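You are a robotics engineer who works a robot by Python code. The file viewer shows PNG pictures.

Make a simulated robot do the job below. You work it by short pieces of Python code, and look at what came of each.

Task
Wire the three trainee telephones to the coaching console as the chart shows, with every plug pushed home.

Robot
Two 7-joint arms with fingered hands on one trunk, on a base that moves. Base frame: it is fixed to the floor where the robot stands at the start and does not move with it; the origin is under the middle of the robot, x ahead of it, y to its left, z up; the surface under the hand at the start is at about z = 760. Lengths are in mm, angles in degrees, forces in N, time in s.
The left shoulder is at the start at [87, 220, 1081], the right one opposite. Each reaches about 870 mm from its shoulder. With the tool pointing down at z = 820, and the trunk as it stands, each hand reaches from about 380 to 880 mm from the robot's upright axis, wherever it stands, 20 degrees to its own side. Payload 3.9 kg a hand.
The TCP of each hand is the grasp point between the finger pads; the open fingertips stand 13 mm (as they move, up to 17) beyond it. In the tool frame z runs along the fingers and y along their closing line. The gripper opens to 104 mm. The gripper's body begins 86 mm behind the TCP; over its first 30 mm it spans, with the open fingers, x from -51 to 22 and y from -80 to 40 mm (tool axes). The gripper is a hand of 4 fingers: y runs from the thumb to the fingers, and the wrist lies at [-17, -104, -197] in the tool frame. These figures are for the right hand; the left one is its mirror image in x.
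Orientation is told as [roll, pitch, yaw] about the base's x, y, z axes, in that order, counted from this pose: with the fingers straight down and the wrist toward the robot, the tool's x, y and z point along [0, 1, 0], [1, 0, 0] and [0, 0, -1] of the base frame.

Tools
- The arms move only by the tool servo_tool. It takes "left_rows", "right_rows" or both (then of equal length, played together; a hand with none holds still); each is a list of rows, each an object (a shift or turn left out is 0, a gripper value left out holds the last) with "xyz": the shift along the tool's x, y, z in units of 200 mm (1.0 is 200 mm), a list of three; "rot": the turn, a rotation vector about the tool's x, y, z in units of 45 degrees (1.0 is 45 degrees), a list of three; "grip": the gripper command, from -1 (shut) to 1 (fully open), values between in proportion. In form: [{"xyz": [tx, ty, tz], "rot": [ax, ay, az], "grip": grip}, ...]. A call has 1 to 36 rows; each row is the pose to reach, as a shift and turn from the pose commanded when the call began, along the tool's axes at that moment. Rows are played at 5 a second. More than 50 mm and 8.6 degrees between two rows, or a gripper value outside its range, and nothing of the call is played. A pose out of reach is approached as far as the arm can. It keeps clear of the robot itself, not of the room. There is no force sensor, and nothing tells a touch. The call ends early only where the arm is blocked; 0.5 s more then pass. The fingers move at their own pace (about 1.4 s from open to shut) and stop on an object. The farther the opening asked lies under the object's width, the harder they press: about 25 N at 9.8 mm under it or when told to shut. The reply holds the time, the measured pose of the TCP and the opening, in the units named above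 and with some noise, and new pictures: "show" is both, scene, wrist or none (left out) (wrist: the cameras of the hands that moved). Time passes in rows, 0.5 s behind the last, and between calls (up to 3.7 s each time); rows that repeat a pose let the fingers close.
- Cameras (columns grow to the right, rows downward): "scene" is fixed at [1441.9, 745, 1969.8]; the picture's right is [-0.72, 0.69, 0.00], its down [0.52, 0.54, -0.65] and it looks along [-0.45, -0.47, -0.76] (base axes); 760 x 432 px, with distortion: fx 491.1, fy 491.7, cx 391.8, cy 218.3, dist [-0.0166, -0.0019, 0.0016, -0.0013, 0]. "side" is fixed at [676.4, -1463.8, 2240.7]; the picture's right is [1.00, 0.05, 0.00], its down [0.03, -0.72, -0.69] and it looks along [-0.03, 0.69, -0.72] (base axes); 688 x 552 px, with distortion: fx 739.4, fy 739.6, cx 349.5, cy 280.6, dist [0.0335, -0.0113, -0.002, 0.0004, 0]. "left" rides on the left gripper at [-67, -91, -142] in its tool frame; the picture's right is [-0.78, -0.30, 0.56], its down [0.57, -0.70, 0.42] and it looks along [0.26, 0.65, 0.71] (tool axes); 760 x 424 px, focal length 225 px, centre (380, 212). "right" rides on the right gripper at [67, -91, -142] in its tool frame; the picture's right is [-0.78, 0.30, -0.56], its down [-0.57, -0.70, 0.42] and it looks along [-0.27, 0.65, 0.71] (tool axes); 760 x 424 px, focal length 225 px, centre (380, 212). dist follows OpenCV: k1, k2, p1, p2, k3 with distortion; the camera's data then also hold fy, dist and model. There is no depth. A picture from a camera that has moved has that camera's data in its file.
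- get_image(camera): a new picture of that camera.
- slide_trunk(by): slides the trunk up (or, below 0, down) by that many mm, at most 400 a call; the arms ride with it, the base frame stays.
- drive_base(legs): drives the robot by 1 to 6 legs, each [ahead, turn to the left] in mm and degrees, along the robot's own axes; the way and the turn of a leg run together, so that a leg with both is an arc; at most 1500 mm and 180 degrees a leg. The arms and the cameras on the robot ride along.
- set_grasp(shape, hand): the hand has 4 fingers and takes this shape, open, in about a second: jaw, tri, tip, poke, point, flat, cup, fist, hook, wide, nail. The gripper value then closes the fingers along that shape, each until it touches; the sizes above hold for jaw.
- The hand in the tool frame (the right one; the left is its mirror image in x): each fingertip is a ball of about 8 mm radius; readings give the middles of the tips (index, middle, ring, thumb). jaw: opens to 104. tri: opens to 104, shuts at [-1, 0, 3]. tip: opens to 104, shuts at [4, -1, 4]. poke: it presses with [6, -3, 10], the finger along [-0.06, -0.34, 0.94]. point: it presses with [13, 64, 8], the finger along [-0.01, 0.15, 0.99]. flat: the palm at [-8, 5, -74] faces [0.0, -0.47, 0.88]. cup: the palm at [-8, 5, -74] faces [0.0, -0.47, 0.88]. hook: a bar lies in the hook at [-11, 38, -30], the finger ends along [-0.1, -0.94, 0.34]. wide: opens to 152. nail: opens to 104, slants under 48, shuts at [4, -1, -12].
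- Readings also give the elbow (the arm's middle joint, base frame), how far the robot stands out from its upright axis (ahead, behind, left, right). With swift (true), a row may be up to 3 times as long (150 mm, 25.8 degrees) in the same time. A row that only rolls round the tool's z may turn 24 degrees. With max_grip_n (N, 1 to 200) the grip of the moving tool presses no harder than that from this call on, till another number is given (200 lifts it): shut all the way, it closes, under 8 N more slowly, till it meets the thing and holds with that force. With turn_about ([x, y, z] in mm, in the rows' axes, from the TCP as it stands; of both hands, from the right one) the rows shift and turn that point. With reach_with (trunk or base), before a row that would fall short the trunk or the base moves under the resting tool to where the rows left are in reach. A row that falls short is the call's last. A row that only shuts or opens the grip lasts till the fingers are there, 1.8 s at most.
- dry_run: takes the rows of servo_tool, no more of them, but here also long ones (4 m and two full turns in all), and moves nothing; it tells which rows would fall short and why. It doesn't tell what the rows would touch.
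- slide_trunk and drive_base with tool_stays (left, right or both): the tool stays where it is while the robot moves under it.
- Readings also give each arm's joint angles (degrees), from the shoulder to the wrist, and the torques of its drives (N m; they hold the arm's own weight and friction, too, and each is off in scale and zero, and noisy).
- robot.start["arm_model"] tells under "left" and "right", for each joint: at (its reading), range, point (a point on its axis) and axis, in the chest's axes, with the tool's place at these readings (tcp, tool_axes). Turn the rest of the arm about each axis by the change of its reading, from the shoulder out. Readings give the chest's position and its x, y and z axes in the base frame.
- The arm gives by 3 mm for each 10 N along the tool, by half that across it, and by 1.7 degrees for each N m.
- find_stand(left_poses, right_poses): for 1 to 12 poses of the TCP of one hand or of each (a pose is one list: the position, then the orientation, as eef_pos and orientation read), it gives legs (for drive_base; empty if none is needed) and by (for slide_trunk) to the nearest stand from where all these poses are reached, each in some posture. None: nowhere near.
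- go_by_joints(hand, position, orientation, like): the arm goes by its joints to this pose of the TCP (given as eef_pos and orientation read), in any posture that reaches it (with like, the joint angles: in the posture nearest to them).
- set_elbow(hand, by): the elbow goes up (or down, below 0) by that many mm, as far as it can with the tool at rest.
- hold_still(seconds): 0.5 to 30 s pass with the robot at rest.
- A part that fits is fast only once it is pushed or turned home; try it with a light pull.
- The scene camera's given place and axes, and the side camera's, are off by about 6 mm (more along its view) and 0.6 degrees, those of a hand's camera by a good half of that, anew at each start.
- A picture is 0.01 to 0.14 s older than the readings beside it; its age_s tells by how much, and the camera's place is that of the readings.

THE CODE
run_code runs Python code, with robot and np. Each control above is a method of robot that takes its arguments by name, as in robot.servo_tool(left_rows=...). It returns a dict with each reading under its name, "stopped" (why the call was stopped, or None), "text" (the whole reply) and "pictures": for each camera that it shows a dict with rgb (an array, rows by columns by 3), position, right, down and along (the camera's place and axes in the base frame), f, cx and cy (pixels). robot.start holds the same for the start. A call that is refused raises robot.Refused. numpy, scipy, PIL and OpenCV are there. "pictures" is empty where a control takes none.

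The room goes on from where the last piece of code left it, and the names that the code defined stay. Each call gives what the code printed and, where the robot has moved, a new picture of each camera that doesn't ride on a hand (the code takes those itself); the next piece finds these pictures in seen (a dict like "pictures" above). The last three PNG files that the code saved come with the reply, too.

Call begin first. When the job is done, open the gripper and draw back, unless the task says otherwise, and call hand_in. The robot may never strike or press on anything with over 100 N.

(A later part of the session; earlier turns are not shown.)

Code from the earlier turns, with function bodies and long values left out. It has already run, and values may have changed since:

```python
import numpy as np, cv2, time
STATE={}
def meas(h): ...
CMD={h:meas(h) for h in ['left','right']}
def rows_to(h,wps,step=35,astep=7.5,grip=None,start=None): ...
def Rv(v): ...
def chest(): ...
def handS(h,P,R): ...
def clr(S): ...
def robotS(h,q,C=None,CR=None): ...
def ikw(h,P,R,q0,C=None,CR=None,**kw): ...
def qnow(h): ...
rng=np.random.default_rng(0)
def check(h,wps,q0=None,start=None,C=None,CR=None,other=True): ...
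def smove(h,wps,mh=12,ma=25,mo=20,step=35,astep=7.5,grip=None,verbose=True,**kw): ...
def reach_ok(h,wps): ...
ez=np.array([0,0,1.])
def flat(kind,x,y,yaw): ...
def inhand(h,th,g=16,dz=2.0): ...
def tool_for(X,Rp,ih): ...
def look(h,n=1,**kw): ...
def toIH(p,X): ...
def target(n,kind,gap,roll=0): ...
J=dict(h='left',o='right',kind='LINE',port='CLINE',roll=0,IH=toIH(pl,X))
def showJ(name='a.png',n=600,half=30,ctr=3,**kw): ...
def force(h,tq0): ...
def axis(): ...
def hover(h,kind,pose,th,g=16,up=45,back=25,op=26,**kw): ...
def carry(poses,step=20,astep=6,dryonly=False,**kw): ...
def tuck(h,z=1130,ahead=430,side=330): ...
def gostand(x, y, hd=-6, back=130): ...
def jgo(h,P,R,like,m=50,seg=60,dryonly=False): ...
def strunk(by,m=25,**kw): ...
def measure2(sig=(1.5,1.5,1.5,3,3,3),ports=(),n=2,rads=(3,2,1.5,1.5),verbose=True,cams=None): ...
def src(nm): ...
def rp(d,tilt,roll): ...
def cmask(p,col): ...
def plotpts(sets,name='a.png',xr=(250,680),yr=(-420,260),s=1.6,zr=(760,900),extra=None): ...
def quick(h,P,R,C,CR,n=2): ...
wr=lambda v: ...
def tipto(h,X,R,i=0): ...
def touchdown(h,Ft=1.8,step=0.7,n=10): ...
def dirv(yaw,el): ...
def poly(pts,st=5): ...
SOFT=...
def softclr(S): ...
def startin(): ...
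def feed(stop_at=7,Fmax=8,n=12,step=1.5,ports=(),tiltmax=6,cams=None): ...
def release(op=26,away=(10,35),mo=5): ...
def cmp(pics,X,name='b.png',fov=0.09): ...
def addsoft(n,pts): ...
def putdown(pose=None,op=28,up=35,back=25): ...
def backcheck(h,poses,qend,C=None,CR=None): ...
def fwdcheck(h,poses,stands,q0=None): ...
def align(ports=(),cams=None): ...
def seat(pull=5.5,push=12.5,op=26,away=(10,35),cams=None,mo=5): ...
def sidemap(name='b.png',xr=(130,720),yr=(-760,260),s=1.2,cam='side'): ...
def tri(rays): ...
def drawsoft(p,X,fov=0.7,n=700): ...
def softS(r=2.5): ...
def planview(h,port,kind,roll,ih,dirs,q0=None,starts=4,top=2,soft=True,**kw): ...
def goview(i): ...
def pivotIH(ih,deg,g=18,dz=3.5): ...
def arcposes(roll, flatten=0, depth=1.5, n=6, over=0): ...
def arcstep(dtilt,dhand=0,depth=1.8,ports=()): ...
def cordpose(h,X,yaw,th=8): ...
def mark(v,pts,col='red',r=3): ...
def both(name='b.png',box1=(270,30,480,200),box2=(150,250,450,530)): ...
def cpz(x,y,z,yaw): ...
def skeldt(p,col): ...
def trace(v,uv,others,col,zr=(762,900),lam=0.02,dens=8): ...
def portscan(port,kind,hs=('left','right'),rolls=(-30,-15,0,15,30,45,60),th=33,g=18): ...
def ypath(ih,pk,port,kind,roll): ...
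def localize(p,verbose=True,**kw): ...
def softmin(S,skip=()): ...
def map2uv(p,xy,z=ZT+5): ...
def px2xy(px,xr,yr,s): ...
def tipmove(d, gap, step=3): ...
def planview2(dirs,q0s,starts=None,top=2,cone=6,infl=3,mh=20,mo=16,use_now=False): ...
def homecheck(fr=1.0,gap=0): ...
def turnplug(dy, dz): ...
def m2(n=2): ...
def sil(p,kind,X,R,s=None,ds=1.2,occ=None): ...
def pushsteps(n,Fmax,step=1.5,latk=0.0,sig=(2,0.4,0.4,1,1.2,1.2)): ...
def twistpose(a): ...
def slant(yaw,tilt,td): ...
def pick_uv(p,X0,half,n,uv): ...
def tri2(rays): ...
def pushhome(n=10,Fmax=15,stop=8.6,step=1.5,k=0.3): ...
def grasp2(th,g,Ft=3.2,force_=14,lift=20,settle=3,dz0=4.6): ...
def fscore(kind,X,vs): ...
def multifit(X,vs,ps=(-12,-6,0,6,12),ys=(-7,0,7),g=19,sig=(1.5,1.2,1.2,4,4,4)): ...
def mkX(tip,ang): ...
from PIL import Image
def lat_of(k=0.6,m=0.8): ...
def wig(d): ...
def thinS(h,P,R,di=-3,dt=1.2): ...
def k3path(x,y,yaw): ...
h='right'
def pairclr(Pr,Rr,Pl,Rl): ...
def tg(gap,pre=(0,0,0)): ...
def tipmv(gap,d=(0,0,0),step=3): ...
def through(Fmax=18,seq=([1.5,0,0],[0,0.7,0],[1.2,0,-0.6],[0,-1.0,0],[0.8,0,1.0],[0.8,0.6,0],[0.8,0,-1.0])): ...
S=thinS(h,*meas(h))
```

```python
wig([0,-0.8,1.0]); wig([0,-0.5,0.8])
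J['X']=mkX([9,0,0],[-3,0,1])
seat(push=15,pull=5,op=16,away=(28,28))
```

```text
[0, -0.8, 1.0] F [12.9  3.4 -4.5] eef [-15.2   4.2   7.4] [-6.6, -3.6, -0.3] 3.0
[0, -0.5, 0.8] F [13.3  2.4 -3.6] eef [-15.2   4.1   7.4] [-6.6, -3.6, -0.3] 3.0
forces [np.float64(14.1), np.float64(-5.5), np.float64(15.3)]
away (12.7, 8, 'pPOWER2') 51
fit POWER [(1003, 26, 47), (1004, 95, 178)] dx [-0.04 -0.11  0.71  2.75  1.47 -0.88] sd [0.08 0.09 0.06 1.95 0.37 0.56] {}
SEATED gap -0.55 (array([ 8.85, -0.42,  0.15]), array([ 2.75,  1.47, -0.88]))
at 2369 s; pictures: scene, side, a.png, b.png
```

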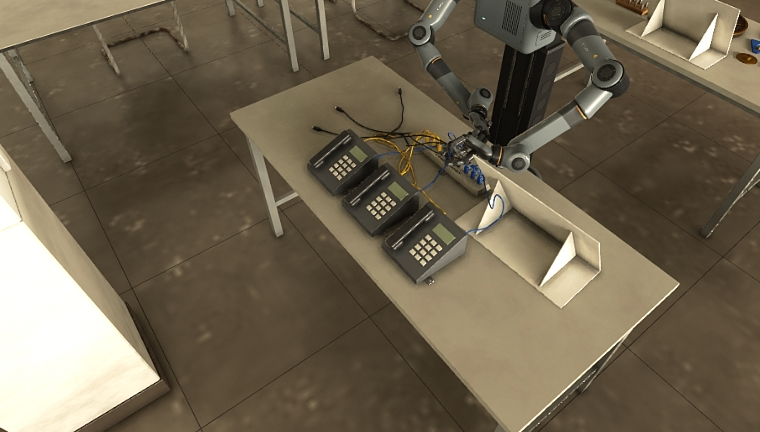

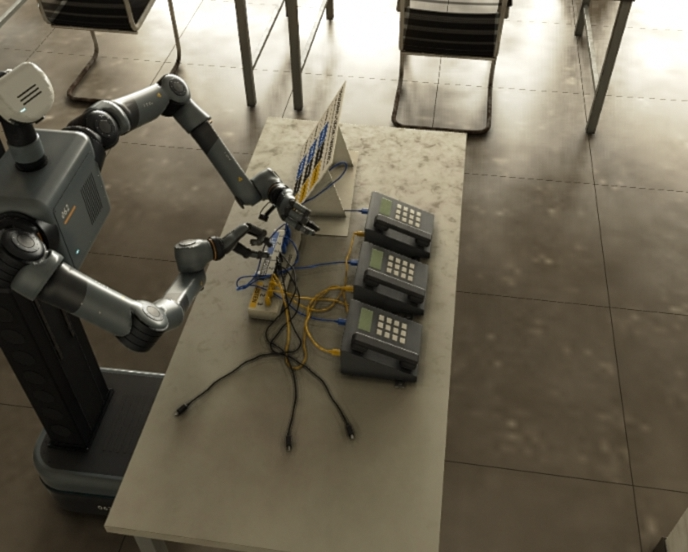

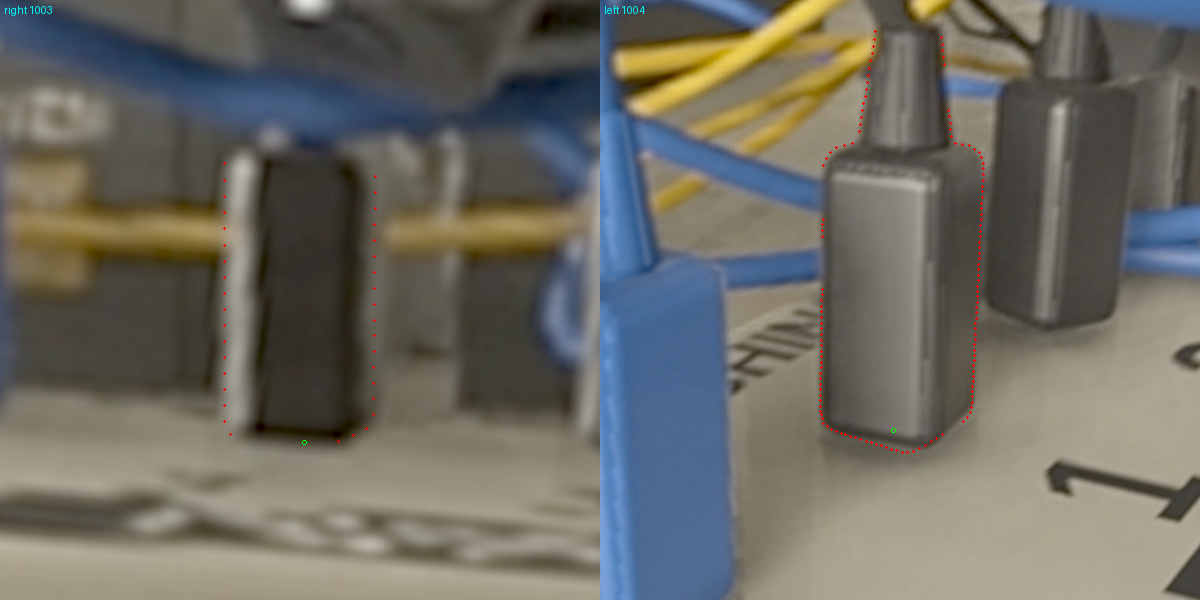

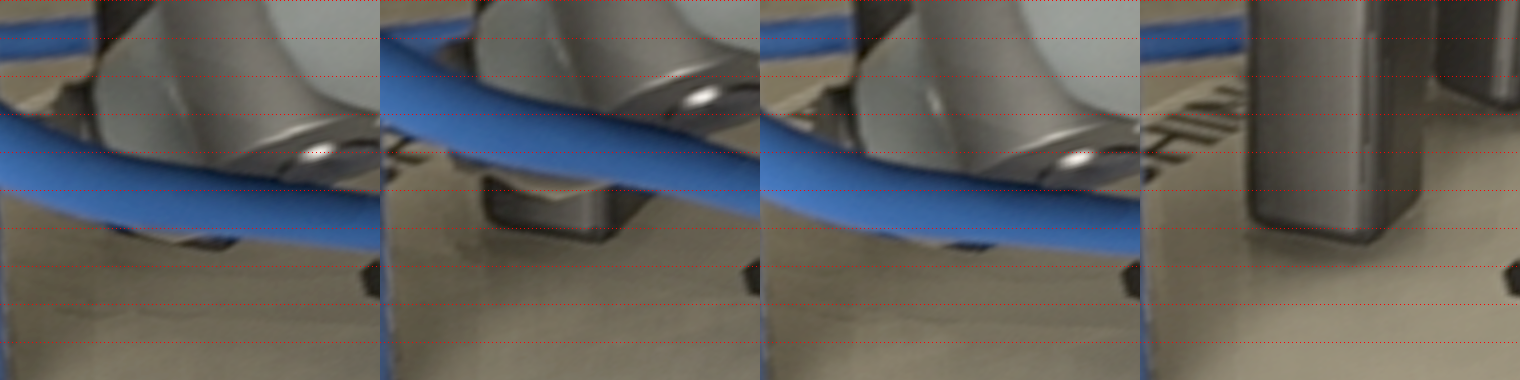

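```python
h='right'; Rp=axis()
w=[(CMD[h][0]+np.array([0,0,45.])+Rp[:,2]*35,CMD[h][1])]; print(check(h,w))
smove(h,w,mh=5,mo=10,step=12,verbose=False)
w=[(CMD[h][0]+np.array([-15,-50,50.]),CMD[h][1]),(np.array([400,-330,1010.]),CMD[h][1])]; print(check(h,w))
smove(h,w,mh=15,mo=10,verbose=False)
for port in ('APOWER','BPOWER','CPOWER'):
    for hh in ('left','right'):
        for th in (20,26,33):
            out=[]
            for roll in (-30,-20,-10,0,10,20,30):
                P,R=tool_for(*target(port,'POWER',-9.4,roll),inhand(hh,th,17,3.8)); S=thinS(hh,P,R); out.append((roll,clr(S[:27])[0],clr(S[27:])[0]))
            print(port,hh,th,out)
```

```text
{'hand': (35.8, 0, 'bPOWER1'), 'arm': (117.2, 9, 'table'), 'marg': 35, 'ikerr': np.float64(0.0), 'other': 54, 'self': 98, 'q': array([ 53.,  12., -96.,  93., -39., -61.,  57.])}
{'hand': (70.3, 8, 'bPOWER2'), 'arm': (156.5, 9, 'table'), 'marg': 13, 'ikerr': np.float64(0.1), 'other': 69, 'self': 87, 'q': array([ 46.,  87., -74., 128., -58., -24.,  89.])}
APOWER left 20 [(-30, -3.1, -24.7), (-20, 1.3, -25.7), (-10, 7.4, -1.3), (0, 7.8, 32.8), (10, 7.8, 46.5), (20, 7.1, 42.6), (30, -0.6, 31.1)]
APOWER left 26 [(-30, -3.0, -42.5), (-20, 1.9, -40.1), (-10, 7.3, -7.8), (0, 8.1, 26.9), (10, 8.1, 50.7), (20, 6.6, 49.4), (30, -1.0, 42.3)]
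APOWER left 33 [(-30, -5.2, -57.3), (-20, 2.8, -45.5), (-10, 7.3, -10.4), (0, 8.2, 21.0), (10, 8.2, 42.6), (20, 6.0, 52.9), (30, -1.4, 46.6)]
APOWER right 20 [(-30, -0.1, 1.6), (-20, 6.1, 5.7), (-10, 7.8, 5.1), (0, 7.8, -7.8), (10, 7.8, -17.5), (20, 1.7, -22.3), (30, -2.0, -24.9)]
APOWER right 26 [(-30, -0.6, -4.5), (-20, 6.1, -5.6), (-10, 8.1, -8.7), (0, 8.1, -21.5), (10, 7.8, -31.6), (20, 2.4, -38.6), (30, -3.2, -42.3)]
APOWER right 33 [(-30, -1.2, -14.8), (-20, 6.1, -17.1), (-10, 8.2, -22.8), (0, 8.2, -35.4), (10, 7.8, -45.5), (20, 2.6, -52.6), (30, -5.4, -56.7)]
BPOWER left 20 [(-30, -3.1, 38.4), (-20, 1.3, 41.8), (-10, 7.4, 44.7), (0, 7.8, 46.4), (10, 7.8, 46.5), (20, 7.1, 42.5), (30, -0.6, 31.1)]
BPOWER left 26 [(-30, -3.0, 45.6), (-20, 1.9, 48.1), (-10, 7.3, 50.3), (0, 8.1, 51.7), (10, 8.1, 51.8), (20, 6.6, 49.4), (30, -1.0, 42.3)]
BPOWER left 33 [(-30, -5.2, 45.7), (-20, 2.8, 53.7), (-10, 7.3, 57.0), (0, 8.2, 57.9), (10, 8.2, 58.1), (20, 6.0, 52.9), (30, -1.5, 46.6)]
BPOWER right 20 [(-30, -0.1, 23.6), (-20, 6.1, 12.3), (-10, 7.8, 12.6), (0, 7.8, 31.2), (10, 7.8, 44.7), (20, 1.7, 41.8), (30, -2.1, 38.4)]
BPOWER right 26 [(-30, -0.6, 12.7), (-20, 6.1, -0.7), (-10, 8.1, 3.1), (0, 8.1, 25.1), (10, 7.7, 50.3), (20, 2.4, 48.1), (30, -3.2, 45.6)]
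BPOWER right 33 [(-30, -1.2, -2.1), (-20, 6.1, -12.8), (-10, 8.2, -4.0), (0, 8.2, 20.9), (10, 7.8, 53.0), (20, 2.6, 53.4), (30, -5.4, 45.4)]
CPOWER left 20 [(-30, -3.1, 38.4), (-20, 1.3, 41.8), (-10, 7.4, 44.7), (0, 7.8, 46.4), (10, 7.8, 46.5), (20, 7.1, 42.6), (30, -0.3, 34.3)]
CPOWER left 26 [(-30, -3.0, 45.6), (-20, 1.9, 48.1), (-10, 7.3, 50.3), (0, 8.1, 51.7), (10, 8.1, 51.8), (20, 6.9, 49.4), (30, -0.7, 42.7)]
CPOWER left 33 [(-30, -5.2, 45.6), (-20, 2.8, 53.7), (-10, 7.3, 57.0), (0, 8.2, 57.9), (10, 8.2, 58.1), (20, 6.2, 53.0), (30, -1.2, 46.4)]
CPOWER right 20 [(-30, -0.1, 23.6), (-20, 6.1, 42.6), (-10, 7.8, 46.5), (0, 7.8, 46.4), (10, 7.8, 44.7), (20, 1.7, 41.8), (30, -2.4, 38.4)]
CPOWER right 26 [(-30, -0.6, 29.1), (-20, 6.1, 49.4), (-10, 8.1, 51.8), (0, 8.1, 51.7), (10, 7.8, 50.3), (20, 2.3, 48.1), (30, -3.0, 45.6)]
CPOWER right 33 [(-30, -1.2, 40.4), (-20, 6.1, 53.0), (-10, 8.2, 58.1), (0, 8.2, 57.9), (10, 7.8, 57.0), (20, 2.8, 53.6), (30, -5.3, 45.6)]
at 2373 s; pictures: scene, side
```

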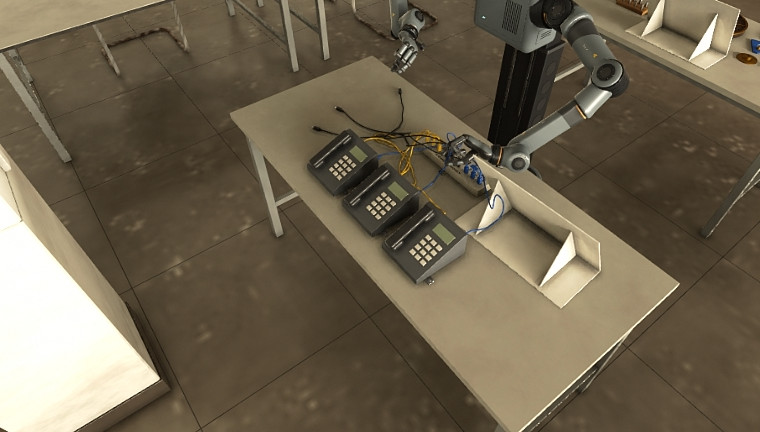

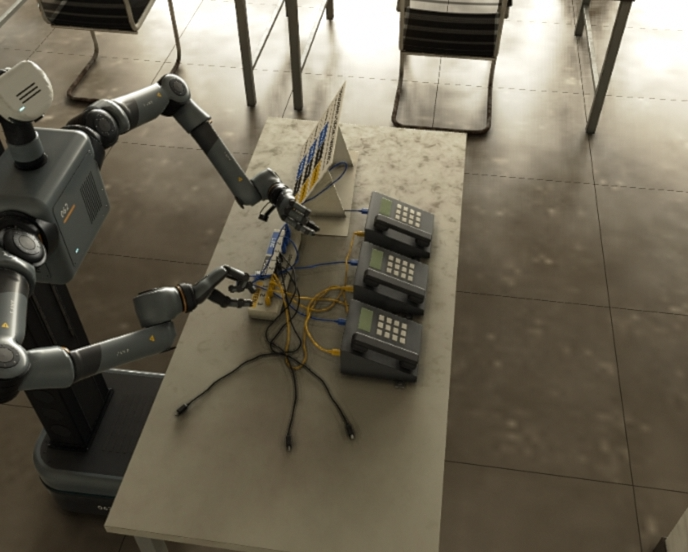

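```python
for n in ['gostand','tuck','drive','strunk','sweepclr','softS','addsoft','softmin']: src(n)
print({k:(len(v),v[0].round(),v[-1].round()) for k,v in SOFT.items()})
sidemap('b.png',(120,800),(-850,250),1.2)
```

```text
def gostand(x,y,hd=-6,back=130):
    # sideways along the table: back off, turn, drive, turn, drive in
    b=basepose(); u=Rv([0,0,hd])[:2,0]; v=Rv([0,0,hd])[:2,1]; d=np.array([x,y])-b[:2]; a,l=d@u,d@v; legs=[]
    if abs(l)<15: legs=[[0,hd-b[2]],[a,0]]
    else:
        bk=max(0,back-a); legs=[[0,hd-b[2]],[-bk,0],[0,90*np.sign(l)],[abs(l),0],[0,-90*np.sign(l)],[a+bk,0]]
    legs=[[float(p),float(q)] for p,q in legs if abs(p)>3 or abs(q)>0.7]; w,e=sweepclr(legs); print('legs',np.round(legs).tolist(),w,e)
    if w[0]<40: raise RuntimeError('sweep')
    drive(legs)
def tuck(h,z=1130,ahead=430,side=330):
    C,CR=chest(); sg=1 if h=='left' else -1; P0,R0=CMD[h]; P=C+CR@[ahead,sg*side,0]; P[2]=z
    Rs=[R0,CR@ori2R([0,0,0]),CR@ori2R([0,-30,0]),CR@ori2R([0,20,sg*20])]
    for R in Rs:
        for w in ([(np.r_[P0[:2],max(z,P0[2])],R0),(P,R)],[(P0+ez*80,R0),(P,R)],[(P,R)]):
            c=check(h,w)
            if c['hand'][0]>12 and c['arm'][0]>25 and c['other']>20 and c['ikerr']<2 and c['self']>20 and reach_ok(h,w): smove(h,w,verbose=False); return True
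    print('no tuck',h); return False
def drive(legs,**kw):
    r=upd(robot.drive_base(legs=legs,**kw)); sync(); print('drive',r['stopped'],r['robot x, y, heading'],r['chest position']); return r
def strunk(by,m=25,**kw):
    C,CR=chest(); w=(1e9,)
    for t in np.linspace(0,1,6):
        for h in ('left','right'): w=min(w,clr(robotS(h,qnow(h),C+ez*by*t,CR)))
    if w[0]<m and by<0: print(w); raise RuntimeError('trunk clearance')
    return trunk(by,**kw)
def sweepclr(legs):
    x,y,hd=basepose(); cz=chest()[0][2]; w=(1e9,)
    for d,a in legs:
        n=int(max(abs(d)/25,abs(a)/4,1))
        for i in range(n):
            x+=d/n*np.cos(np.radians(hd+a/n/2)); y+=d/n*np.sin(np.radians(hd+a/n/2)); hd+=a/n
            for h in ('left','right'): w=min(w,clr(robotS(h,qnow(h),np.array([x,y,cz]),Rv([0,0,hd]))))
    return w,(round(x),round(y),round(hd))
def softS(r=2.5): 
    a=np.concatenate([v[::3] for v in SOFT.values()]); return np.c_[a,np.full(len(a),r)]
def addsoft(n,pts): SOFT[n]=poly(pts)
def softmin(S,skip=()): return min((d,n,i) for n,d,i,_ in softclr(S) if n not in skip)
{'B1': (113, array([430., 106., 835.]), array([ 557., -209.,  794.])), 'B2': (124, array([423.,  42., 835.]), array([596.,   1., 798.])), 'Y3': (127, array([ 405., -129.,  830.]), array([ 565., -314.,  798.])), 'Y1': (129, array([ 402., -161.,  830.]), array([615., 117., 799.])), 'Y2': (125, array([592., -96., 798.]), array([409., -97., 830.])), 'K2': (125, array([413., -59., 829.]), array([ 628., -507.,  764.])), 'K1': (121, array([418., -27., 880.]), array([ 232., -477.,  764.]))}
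at 2373 s; pictures: b.png
```

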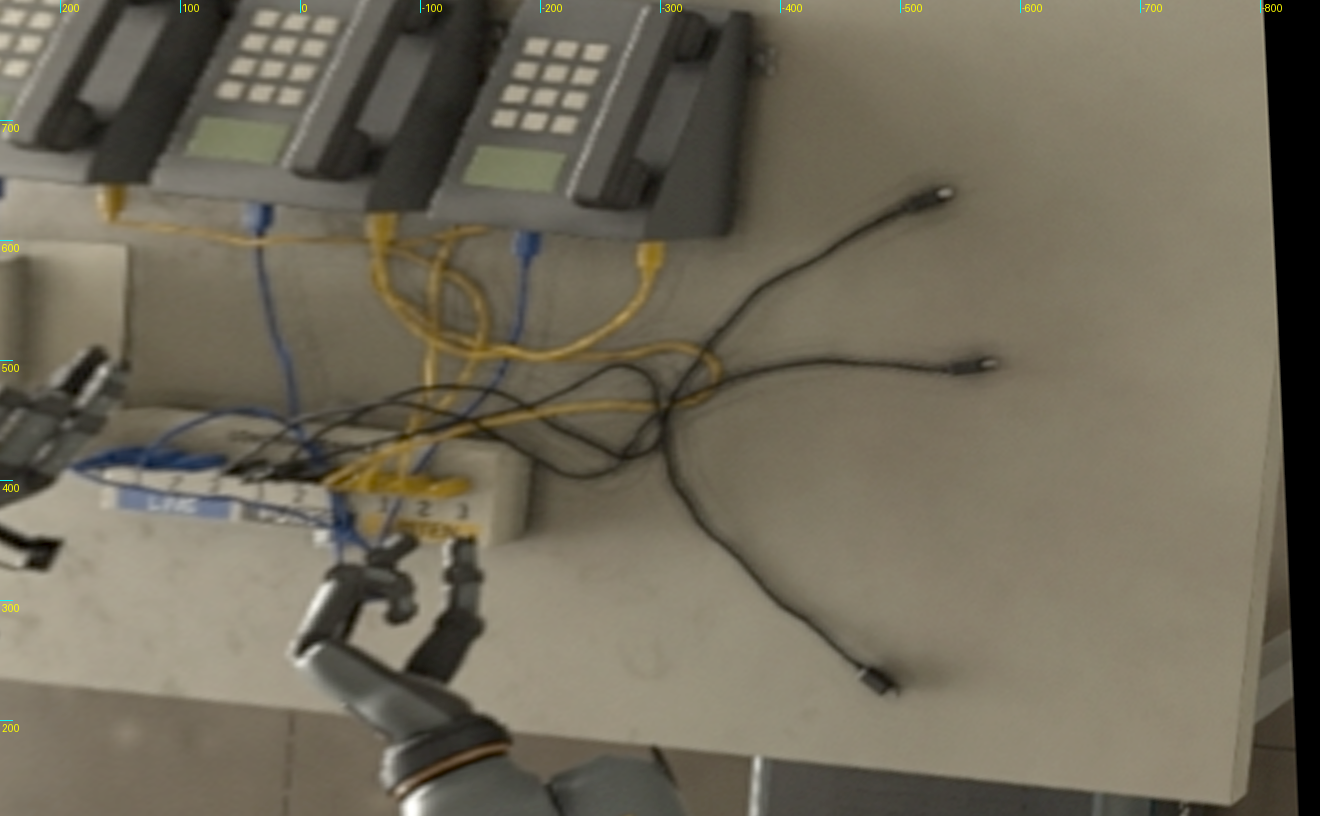

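```python
h='left'; ih=inhand(h,28,20,3.8)
def apath(x,y,yaw,port='APOWER',roll=12,ih=ih):
    Xa,Ra=target(port,'POWER',25,roll)
    ps=[flat('POWER',x,y,yaw),(np.array([x,y+20,860.]),Rv([0,0,yaw])),(np.array([540,-330,960.]),Rv([0,0,-50])),(np.array([570,-60,960.]),Rv([0,0,-20])@Rv([roll,0,0])),(Xa+np.array([0,-60,110.]),Ra),(Xa+ez*50,Ra),(Xa,Ra),target(port,'POWER',-15,roll)]
    return [tool_for(*p,ih) for p in ps]
WA=apath(497,-572,-85)
for st in [(25,-265,-6,1290),(25,-265,-6,1230),(15,-340,-6,1260),(15,-340,-6,1200)]:
    C2=np.array([st[0],st[1],st[3]],float); CR2=Rv([0,0,st[2]]); got=set()
    for k in range(25):
        q0=np.array([10,45,-39,86,3,-80,154.]) if k==0 else np.array([rng.uniform(0,110),rng.uniform(0,110),rng.uniform(-135,-20),rng.uniform(40,120),rng.uniform(-150,150),rng.uniform(-100,100),rng.uniform(-165,165)])
        q,e=ikw(h,*WA[-1],q0,C2,CR2,it=40,marg=10)
        if e>1: continue
        key=tuple((q/40).round().astype(int))
        if key in got: continue
        got.add(key); ca=clr(robotS(h,q,C2,CR2)[39:])
        if ca[0]<25: continue
        c=check(h,WA[-2::-1],q0=q,start=WA[-1],C=C2,CR=CR2,other=False)
        print(st,q.round().astype(int).tolist(),'m',c['marg'],'ik',c['ikerr'],'self',c['self'],'arm',c['arm'][::2],c['q'].astype(int).tolist())
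```

```text
(25, -265, -6, 1290) [17, 43, -41, 71, -1, -78, 157] m 2 ik 0.0 self 37 arm (55.3, 'chart') [36, -15, -77, 45, -8, -59, 135]
(25, -265, -6, 1290) [17, -2, 25, 62, -59, -58, 124] m 2 ik 0.3 self -107 arm (70.4, 'bPOWER1') [27, -21, -60, 40, -26, -56, 126]
(25, -265, -6, 1290) [40, 58, -68, 67, -154, 73, -20] m 2 ik 0.1 self 106 arm (52.0, 'chart') [57, -11, -82, 43, -162, 58, -49]
(25, -265, -6, 1290) [73, 53, -137, 81, 49, -59, -159] m 2 ik 15.4 self 122 arm (56.7, 'chart') [90, -21, -145, 64, 54, -41, -170]
(25, -265, -6, 1290) [18, -3, 28, 62, -61, -58, 123] m 2 ik 0.3 self -107 arm (70.8, 'bPOWER1') [27, -21, -60, 40, -26, -56, 126]
(25, -265, -6, 1290) [68, 56, -129, 81, 45, -62, -162] m 2 ik 15.4 self 122 arm (55.3, 'chart') [90, -21, -145, 64, 54, -41, -170]
(25, -265, -6, 1290) [76, 46, -137, 61, -113, 53, 0] m 4 ik 0.0 self 114 arm (60.3, 'chart') [77, -19, -119, 36, -123, 47, -35]
(25, -265, -6, 1290) [10, 20, 9, 77, 151, 73, -63] m 4 ik 0.0 self -6 arm (63.4, 'chart') [28, -18, -40, 52, 154, 58, -76]
(25, -265, -6, 1290) [12, 14, 0, 64, -37, -69, 134] m 2 ik 0.3 self -71 arm (67.1, 'chart') [27, -21, -60, 40, -26, -56, 126]
(25, -265, -6, 1230) [15, 48, -37, 83, 2, -86, 153] m 2 ik 23.5 self 131 arm (53.0, 'chart') [62, -3, -101, 68, 23, -68, 153]
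(25, -265, -6, 1230) [20, 56, -49, 85, 11, -85, 161] m 2 ik 23.5 self 131 arm (50.3, 'chart') [62, -3, -101, 68, 23, -68, 153]
(25, -265, -6, 1230) [80, 61, -137, 92, 48, -63, -162] m 2 ik 3.4 self 117 arm (54.5, 'chart') [106, -21, -142, 74, 63, -38, -170]
(25, -265, -6, 1230) [38, 66, -59, 79, -153, 80, -25] m 2 ik 0.1 self 135 arm (47.0, 'chart') [63, -4, -81, 58, -157, 67, -48]
(25, -265, -6, 1230) [69, 65, -106, 76, -132, 68, -10] m 16 ik 0.0 self 150 arm (51.5, 'chart') [76, -7, -98, 55, -138, 60, -38]
(25, -265, -6, 1230) [58, 67, -91, 77, -139, 73, -14] m 9 ik 0.0 self 146 arm (48.9, 'chart') [70, -5, -91, 56, -147, 63, -42]
(25, -265, -6, 1230) [9, 19, 13, 88, 151, 80, -71] m 2 ik 0.2 self -20 arm (57.0, 'bLINE3') [22, -18, -38, 67, 154, 67, -85]
(25, -265, -6, 1230) [12, 7, 10, 75, -44, -72, 121] m 2 ik 0.1 self -88 arm (54.8, 'bPOWER1') [21, -21, -54, 55, -30, -65, 114]
(25, -265, -6, 1230) [39, 66, -62, 79, -152, 80, -24] m 2 ik 0.0 self 135 arm (47.0, 'chart') [63, -4, -81, 58, -157, 67, -48]
(25, -265, -6, 1230) [85, 55, -137, 73, -115, 57, -1] m 5 ik 0.0 self 145 arm (58.0, 'chart') [89, -12, -115, 52, -120, 52, -31]
(25, -265, -6, 1230) [18, -9, 41, 92, 129, 63, -91] m 2 ik 0.3 self -101 arm (56.2, 'bPOWER1') [19, -21, -34, 68, 149, 65, -89]
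(25, -265, -6, 1230) [9, 22, 10, 88, 154, 81, -69] m 2 ik 0.0 self -20 arm (58.4, 'bLINE3') [22, -18, -38, 67, 154, 67, -85]
(25, -265, -6, 1230) [10, 32, -18, 79, -16, -83, 139] m 2 ik 0.0 self -17 arm (58.8, 'chart') [27, -16, -62, 58, -20, -67, 120]
(15, -340, -6, 1260) [16, 49, -37, 70, 3, -72, 152] m 3 ik 0.0 self 87 arm (60.2, 'chart') [38, 7, -82, 75, -1, -68, 136]
(15, -340, -6, 1260) [13, 19, 23, 75, 151, 66, -75] m 2 ik 0.0 self -23 arm (66.4, 'bPOWER1') [14, -8, -37, 78, 158, 63, -91]
(15, -340, -6, 1260) [36, 64, -59, 65, -153, 67, -30] m 2 ik 0.2 self 145 arm (57.4, 'chart') [56, 9, -82, 71, -162, 66, -48]
(15, -340, -6, 1260) [77, 55, -137, 59, -113, 47, -8] m 3 ik 0.0 self 168 arm (64.3, 'chart') [87, -2, -119, 65, -129, 50, -21]
(15, -340, -6, 1260) [12, 23, 20, 74, 154, 68, -73] m 2 ik 0.0 self -22 arm (68.1, 'bLINE3') [14, -8, -37, 78, 158, 64, -90]
(15, -340, -6, 1260) [22, 58, -53, 72, 13, -71, 160] m 4 ik 0.0 self 112 arm (58.2, 'chart') [45, 9, -90, 76, 5, -68, 143]
(15, -340, -6, 1260) [72, -4, 132, 81, 111, 8, -138] m 2 ik 225.1 self 106 arm (89.0, 'chart') [64, -21, 145, 4, 13, 29, -91]
(15, -340, -6, 1260) [39, 65, -64, 64, -151, 66, -28] m 2 ik 0.1 self 145 arm (57.5, 'chart') [56, 9, -81, 71, -162, 66, -48]
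(15, -340, -6, 1200) [14, 55, -32, 81, 7, -79, 148] m 2 ik 0.1 self 154 arm (58.1, 'chart') [56, 14, -93, 89, 15, -74, 148]
(15, -340, -6, 1200) [23, 66, -52, 84, 19, -77, 159] m 2 ik 0.1 self 154 arm (55.8, 'chart') [56, 14, -93, 89, 15, -74, 148]
(15, -340, -6, 1200) [53, 75, -81, 73, -139, 67, -25] m 14 ik 0.0 self 177 arm (56.4, 'chart') [68, 13, -87, 80, -150, 70, -42]
(15, -340, -6, 1200) [14, 14, 31, 86, 148, 71, -86] m 4 ik 0.0 self -38 arm (48.1, 'bPOWER1') [11, -10, -35, 89, 157, 71, -98]
(15, -340, -6, 1200) [23, 1, 35, 71, -52, -61, 104] m 2 ik 0.2 self -92 arm (47.5, 'bPOWER2') [5, -18, -45, 77, -37, -66, 95]
(15, -340, -6, 1200) [86, 64, -137, 70, -116, 51, -11] m 5 ik 0.0 self 180 arm (62.1, 'chart') [95, 4, -115, 76, -126, 53, -22]
(15, -340, -6, 1200) [11, 43, -18, 78, -5, -79, 138] m 2 ik 0.3 self -10 arm (61.6, 'chart') [18, -5, -58, 80, -21, -73, 109]
(15, -340, -6, 1200) [12, 20, 25, 85, 153, 74, -82] m 2 ik 0.1 self -24 arm (51.5, 'bPOWER1') [13, -8, -37, 88, 159, 72, -95]
(15, -340, -6, 1200) [19, 63, -44, 83, 15, -78, 155] m 2 ik 0.1 self 154 arm (56.4, 'chart') [56, 14, -93, 89, 15, -74, 148]
(15, -340, -6, 1200) [68, 73, -105, 72, -131, 62, -19] m 19 ik 0.0 self 186 arm (58.0, 'chart') [79, 11, -98, 78, -141, 64, -33]
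(15, -340, -6, 1200) [13, 19, 9, 73, -31, -73, 118] m 6 ik 0.0 self -40 arm (49.9, 'bPOWER1') [14, -9, -54, 79, -26, -71, 105]
at 2373 s; pictures: none, as the robot has not moved
```

```python
P1,R1=CMD['left']; w=[(P1+np.array([-20,-30,60.]),R1),(P1+np.array([-60,-40,200.]),R1)]; print(check('left',w),min(softmin(handS('left',*x))[0] for x in rows_to('left',w,10,3)))
smove('left',w,mh=15,verbose=False)
print(tuck('left',z=1140,ahead=430,side=250),tuck('right',z=1130,ahead=430,side=330))
print(qnow('left'),qnow('right'),chest()[0])
strunk(1200-chest()[0][2])
gostand(15,-340,-6)
```

```text
{'hand': (46.3, 36, 'bLINE1'), 'arm': (101.1, 9, 'chart'), 'marg': 9, 'ikerr': np.float64(0.0), 'other': 245, 'self': 266, 'q': array([ 41., 109., -65., 135.,  75.,  35., -37.])} 41
no tuck left
no tuck right
False False
[ 38.2 108.6 -61.3 134.7  75.1  34.6 -36.5] [ 45.9  86.7 -73.8 128.4 -58.2 -23.6  88.7] [-116.3 -187.6 1186.6]
trunk None [-116.9, -188.1, 1196.6]
legs [[0.0, -1.0], [0.0, -90.0], [138.0, 0.0], [0.0, 90.0], [147.0, 0.0]] (135.5, 42, 'backtable') (15, -340, -6)
drive None [14.6, -340.5, -6.8] [14.7, -340.2, 1196.5]
at 2387 s; pictures: scene, side
```

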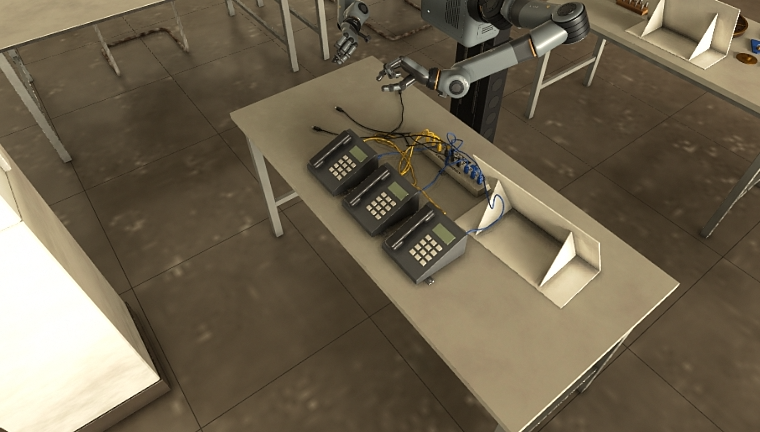

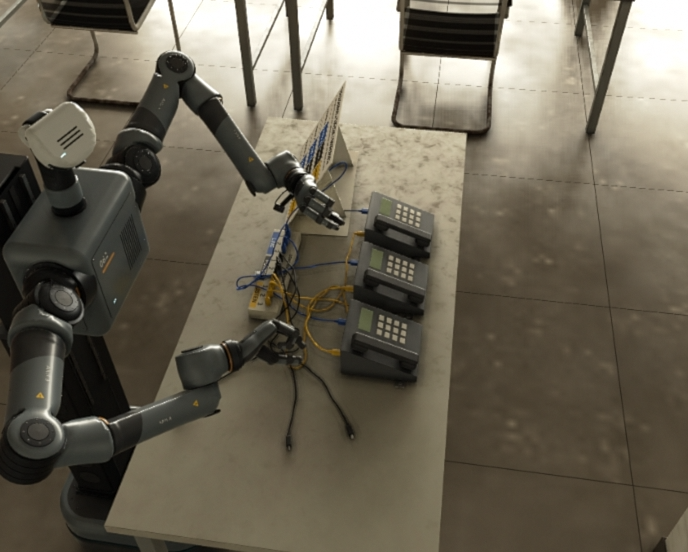

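```python
print(STATE['left_fingertips'],STATE['left_finger_gap'],CMD['right'][0],CMD['left'][0])
P1,R1=CMD['right']; R2=Rv([0,0,-25])@R1; w=[(np.array([470,-790,1040.]),R2)]; print(check('right',w),reach_ok('right',w))
smove('right',w,verbose=False)
h='left'; ihp=inhand(h,28,21,2.8); Pp,Rp_=tool_for(*flat('POWER',497,-572,-85),ihp)
jgo(h,Pp+np.array([0,40,130.]),Rp_,[79,11,-98,78,-141,64,-33],dryonly=True)
```

```text
[[-7.4, 15.7, 4.9], [11.6, -3.8, -46.5], [30.4, -7.0, -53.7], [-0.6, -17.9, 3.9]] 17.3 [ 527.7 -500.  1025.6] [ 591.5 -190.6 1115.2]
{'hand': (230.9, 0, 'hsC'), 'arm': (295.1, 9, 'table'), 'marg': 14, 'ikerr': np.float64(0.0), 'other': 268, 'self': 188, 'q': array([ 36., 127., -73., 122., -91., -34., 147.])} True
Traceback (most recent call last):
  File "code488", line 5, in <module>
    jgo(h,Pp+np.array([0,40,130.]),Rp_,[79,11,-98,78,-141,64,-33],dryonly=True)
    ~~~^^^^^^^^^^^^^^^^^^^^^^^^^^^^^^^^^^^^^^^^^^^^^^^^^^^^^^^^^^^^^^^^^^^^^^^^
  File "code155", line 13, in jplan
    m=min(m,jclr(h,q0,So,C,CR)-3,jclr(h,q1,So,C,CR)-3); w=jseg(h,q0,q1,So,C,CR,m)
            ~~~~^^^^^^^^^^^^^^
  File "code155", line 4, in jclr
    return min(D[:nh].min(),D[nh:].min()-10,pairclr(S,So),selfclr(h,q)+15,marg(q)*10+20)
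                                            ~~~~~~~^^^^^^
TypeError: pairclr() missing 2 required positional arguments: 'Pl' and 'Rl'
at 2389 s; pictures: scene, side
```

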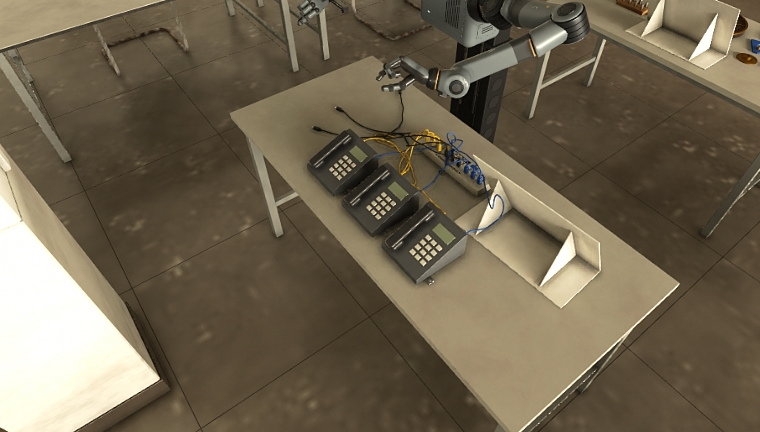

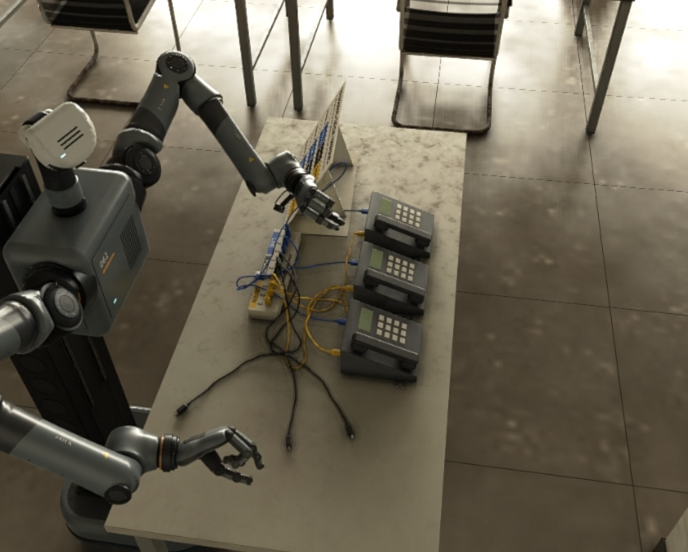

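```python
for n in ['pairclr','tg','wig','through','lat_of','mkX','thinS','tipmv','apath','k3path']:
    print('--',n); src(n)
def pairclr(A,B): return (np.linalg.norm(A[:,None,:3]-B[None,:,:3],axis=2)-A[:,None,3]-B[None,:,3]).min()
jgo(h,Pp+np.array([0,40,130.]),Rp_,[79,11,-98,78,-141,64,-33],dryonly=True)
```

```text
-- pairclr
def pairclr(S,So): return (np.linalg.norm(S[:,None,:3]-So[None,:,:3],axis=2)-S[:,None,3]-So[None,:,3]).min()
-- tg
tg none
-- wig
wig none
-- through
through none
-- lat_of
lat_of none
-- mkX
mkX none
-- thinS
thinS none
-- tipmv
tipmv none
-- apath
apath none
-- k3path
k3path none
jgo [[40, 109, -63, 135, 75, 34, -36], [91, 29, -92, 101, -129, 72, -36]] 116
at 2389 s; pictures: none, as the robot has not moved
```

```python
jgo(h,Pp+np.array([0,40,130.]),Rp_,[79,11,-98,78,-141,64,-33])
hover(h,'POWER',flat('POWER',497,-572,-85),28,21,op=17)
```

```text
jgo [[40, 109, -63, 135, 75, 34, -36], [91, 29, -92, 101, -129, 72, -36]] 116
   now [  90.1   29.5  -91.2  100.5 -129.4   71.9  -36.4]
loc 1005 left {'C': 8} out 1 med 0.04 d [-0.52 -0.46 -0.18  0.03  0.   -0.01]
fit POWER [(1005, 56, 88)] dx [-2.88 -0.93  0.05 -0.85 -0.39  2.17] sd [0.17 0.13 0.3  0.95 0.97 0.47] {}
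plug [ 496.28 -569.17  766.42] [ -0.86  -0.37 -82.82] q [  83.    20.4  -96.5   90.7 -138.1   67.6  -32.2]
at 2398 s; pictures: scene, side, a.png
```

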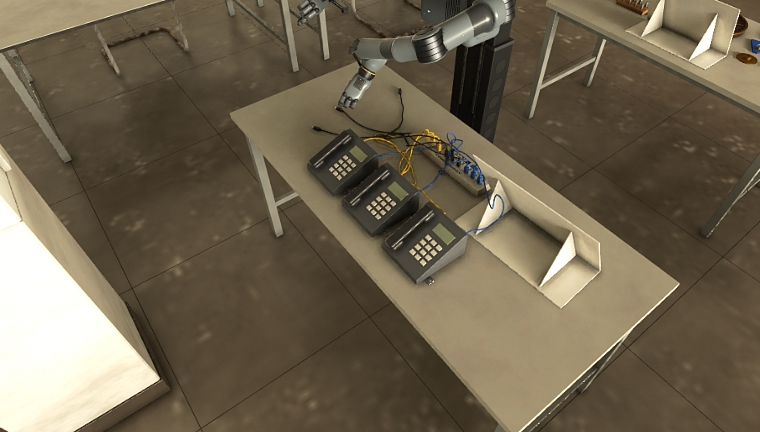

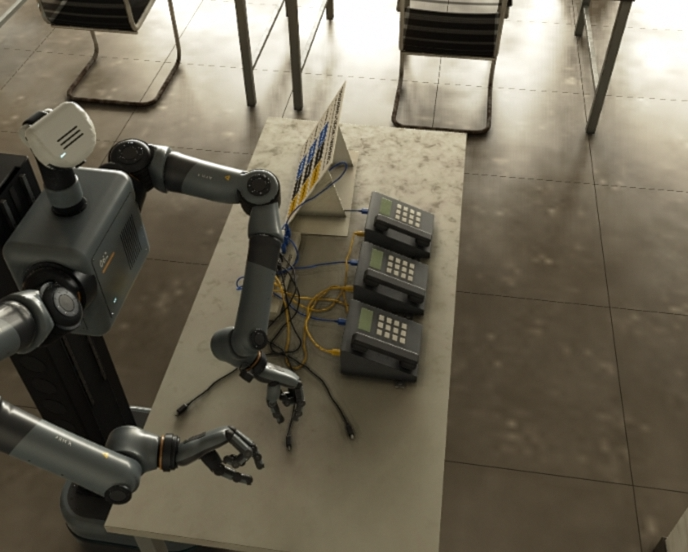

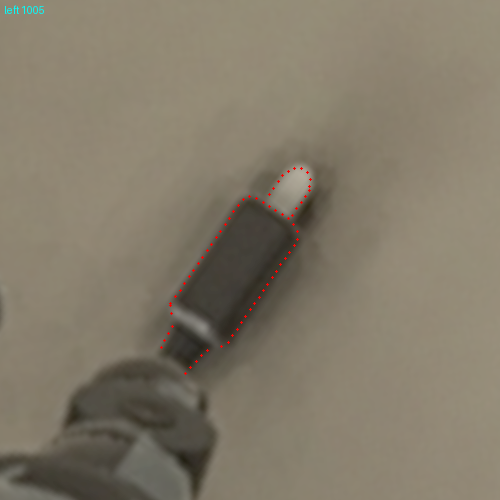

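```python
grasp2(28,21,force_=13)
```

```text
down 0.0 F [ 0.1 -0.8 -3.6]
closed 7.2 [ -8.3   9.5   3.7   1.1 -13.3   3.4] tips z [np.float64(771.2), np.float64(770.5)] F [ 0.4 -0.7 -1.3]
fit POWER [(1008, 58, 75)] dx [-0.44 -0.24  0.44 -4.57  0.73  0.68] sd [0.15 0.3  0.76 2.15 2.32 1.09] {}
held 7.4 [ -8.3   9.5   3.7   0.  -12.4   2.2] tips in plug [array([-19.6,  11.9,   4.9]), array([-19.9, -11.5,   3.6])] [ -4.58   0.69 -82.19]
at 2408 s; pictures: scene, side, a.png
```

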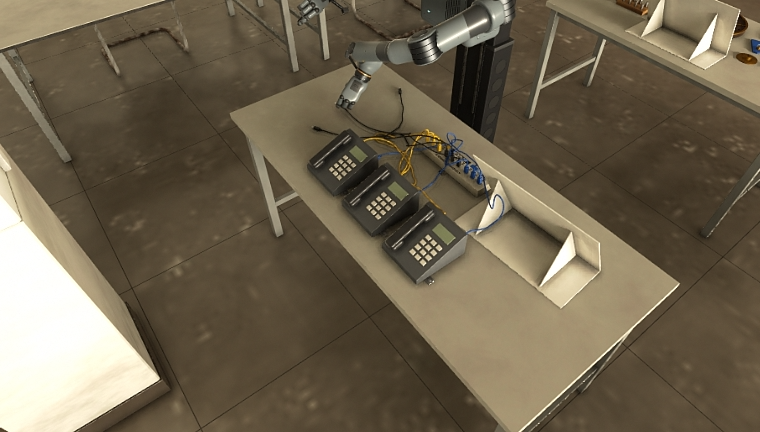

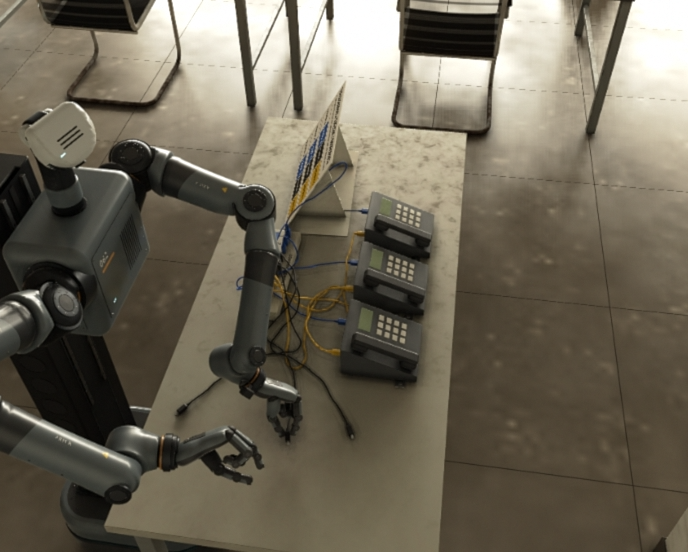

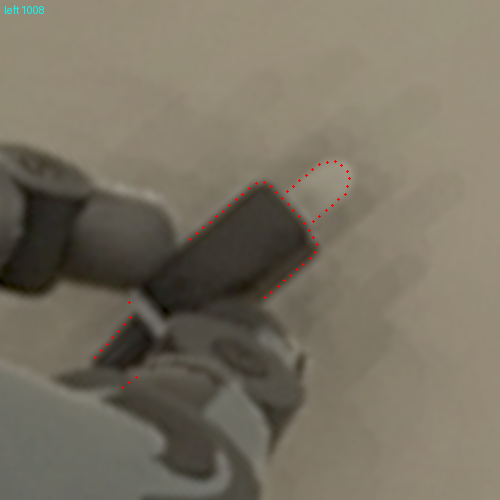

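```python
J.update(port='APOWER',roll=12)
Xa,Ra=target('APOWER','POWER',25,12)
ps=[(np.array([497,-545,860.]),Rv([0,0,-82])),(np.array([520,-420,980.]),Rv([0,0,-65])),(np.array([545,-280,1020.]),Rv([0,0,-45])),(np.array([570,-90,1000.]),Rv([0,0,-22])@Rv([12,0,0]))]
ps2=[(Xa+np.array([0,-70,120.]),Ra),(Xa+np.array([0,-10,60.]),Ra)]
carry(ps+ps2+[(Xa,Ra),target('APOWER','POWER',-15,12)],dryonly=True)
carry(ps,step=20)
```

```text
{'hand': (1.9, 28, 'chart'), 'arm': (67.4, 9, 'chart'), 'marg': 14, 'ikerr': np.float64(0.0), 'other': 159, 'self': 174, 'q': array([  68.,   72., -106.,   74., -136.,   65.,  -15.])} True
left at [546.8, -81.4, 1004.1] [-33.4, -7.3, 87.3] err [ 0.39  0.17 -0.47] [-0.1  -0.16 -0.13] q [92.7, 83.5, -97.0, 126.6, -128.8, 100.7, -14.5] gap 6.1
   clr (39.9, 0, 'table') (192.8, 9, 'table') now arm (259.5, 9, 'bLISTEN3')
at 2415 s; pictures: scene, side
```

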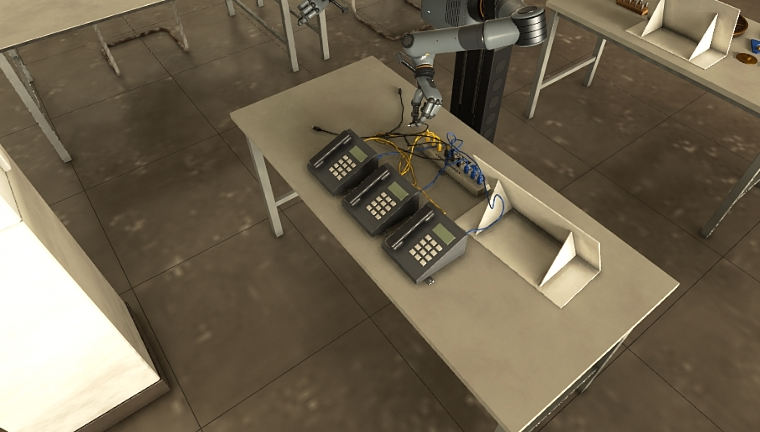

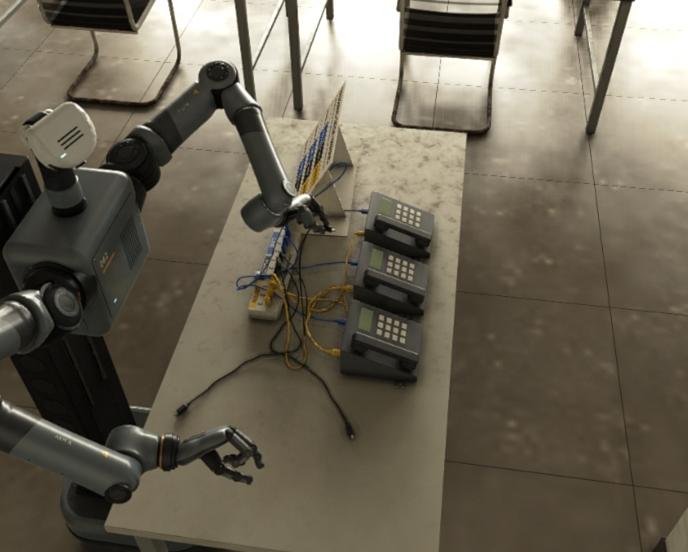

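```python
for roll in (8,12,16,20):
    out=[]
    for gap,dy,dz in ((25,-70,120),(25,-10,60),(12,-40,90),(12,-10,50),(25,0,0),(12,0,0),(3,0,0),(-9.4,0,0),(-17,0,0)):
        X,R=target('APOWER','POWER',gap,roll); S=thinS(h,*tool_for(X+np.array([0,dy,dz]),R,J['IH'])); out.append((gap,dy,dz,clr(S[:27])[0],clr(S[27:])[0]))
    print(roll,out)
pl=look('left'); Image.fromarray(pl['rgb']).save('a.png')
sidemap('b.png',(300,760),(-420,260),1.7)
```

```text
8 [(25, -70, 120, 13.8, 30.0), (25, -10, 60, 17.4, 4.7), (12, -40, 90, 14.9, 13.0), (12, -10, 50, 31.7, 18.4), (25, 0, 0, 14.6, 27.7), (12, 0, 0, 14.5, 38.5), (3, 0, 0, 13.0, 43.4), (-9.4, 0, 0, 10.6, 50.0), (-17, 0, 0, 3.8, 49.8)]
12 [(25, -70, 120, 17.9, 35.6), (25, -10, 60, 17.2, 5.2), (12, -40, 90, 15.4, 16.7), (12, -10, 50, 31.7, 21.5), (25, 0, 0, 13.0, 30.2), (12, 0, 0, 12.9, 41.2), (3, 0, 0, 11.7, 48.8), (-9.4, 0, 0, 9.0, 55.3), (-17, 0, 0, 3.8, 49.5)]
16 [(25, -70, 120, 22.2, 41.2), (25, -10, 60, 17.1, 5.9), (12, -40, 90, 16.5, 20.6), (12, -10, 50, 31.7, 22.2), (25, 0, 0, 11.4, 33.2), (12, 0, 0, 10.0, 44.0), (3, 0, 0, 10.0, 51.6), (-9.4, 0, 0, 6.1, 55.3), (-17, 0, 0, 3.8, 48.7)]
20 [(25, -70, 120, 26.7, 46.8), (25, -10, 60, 17.2, 7.3), (12, -40, 90, 18.1, 24.5), (12, -10, 50, 31.7, 23.4), (25, 0, 0, 8.6, 36.6), (12, 0, 0, 7.0, 47.2), (3, 0, 0, 7.0, 54.6), (-9.4, 0, 0, 3.2, 52.8), (-17, 0, 0, 2.8, 46.0)]
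loc 1009 left {'con': 2, 'tB': 3, 'kB': 8} out 1 med 0.14 d [ 0.55 -0.24 -0.35  0.01 -0.01  0.01]
at 2418 s; pictures: scene, side, a.png, b.png
```

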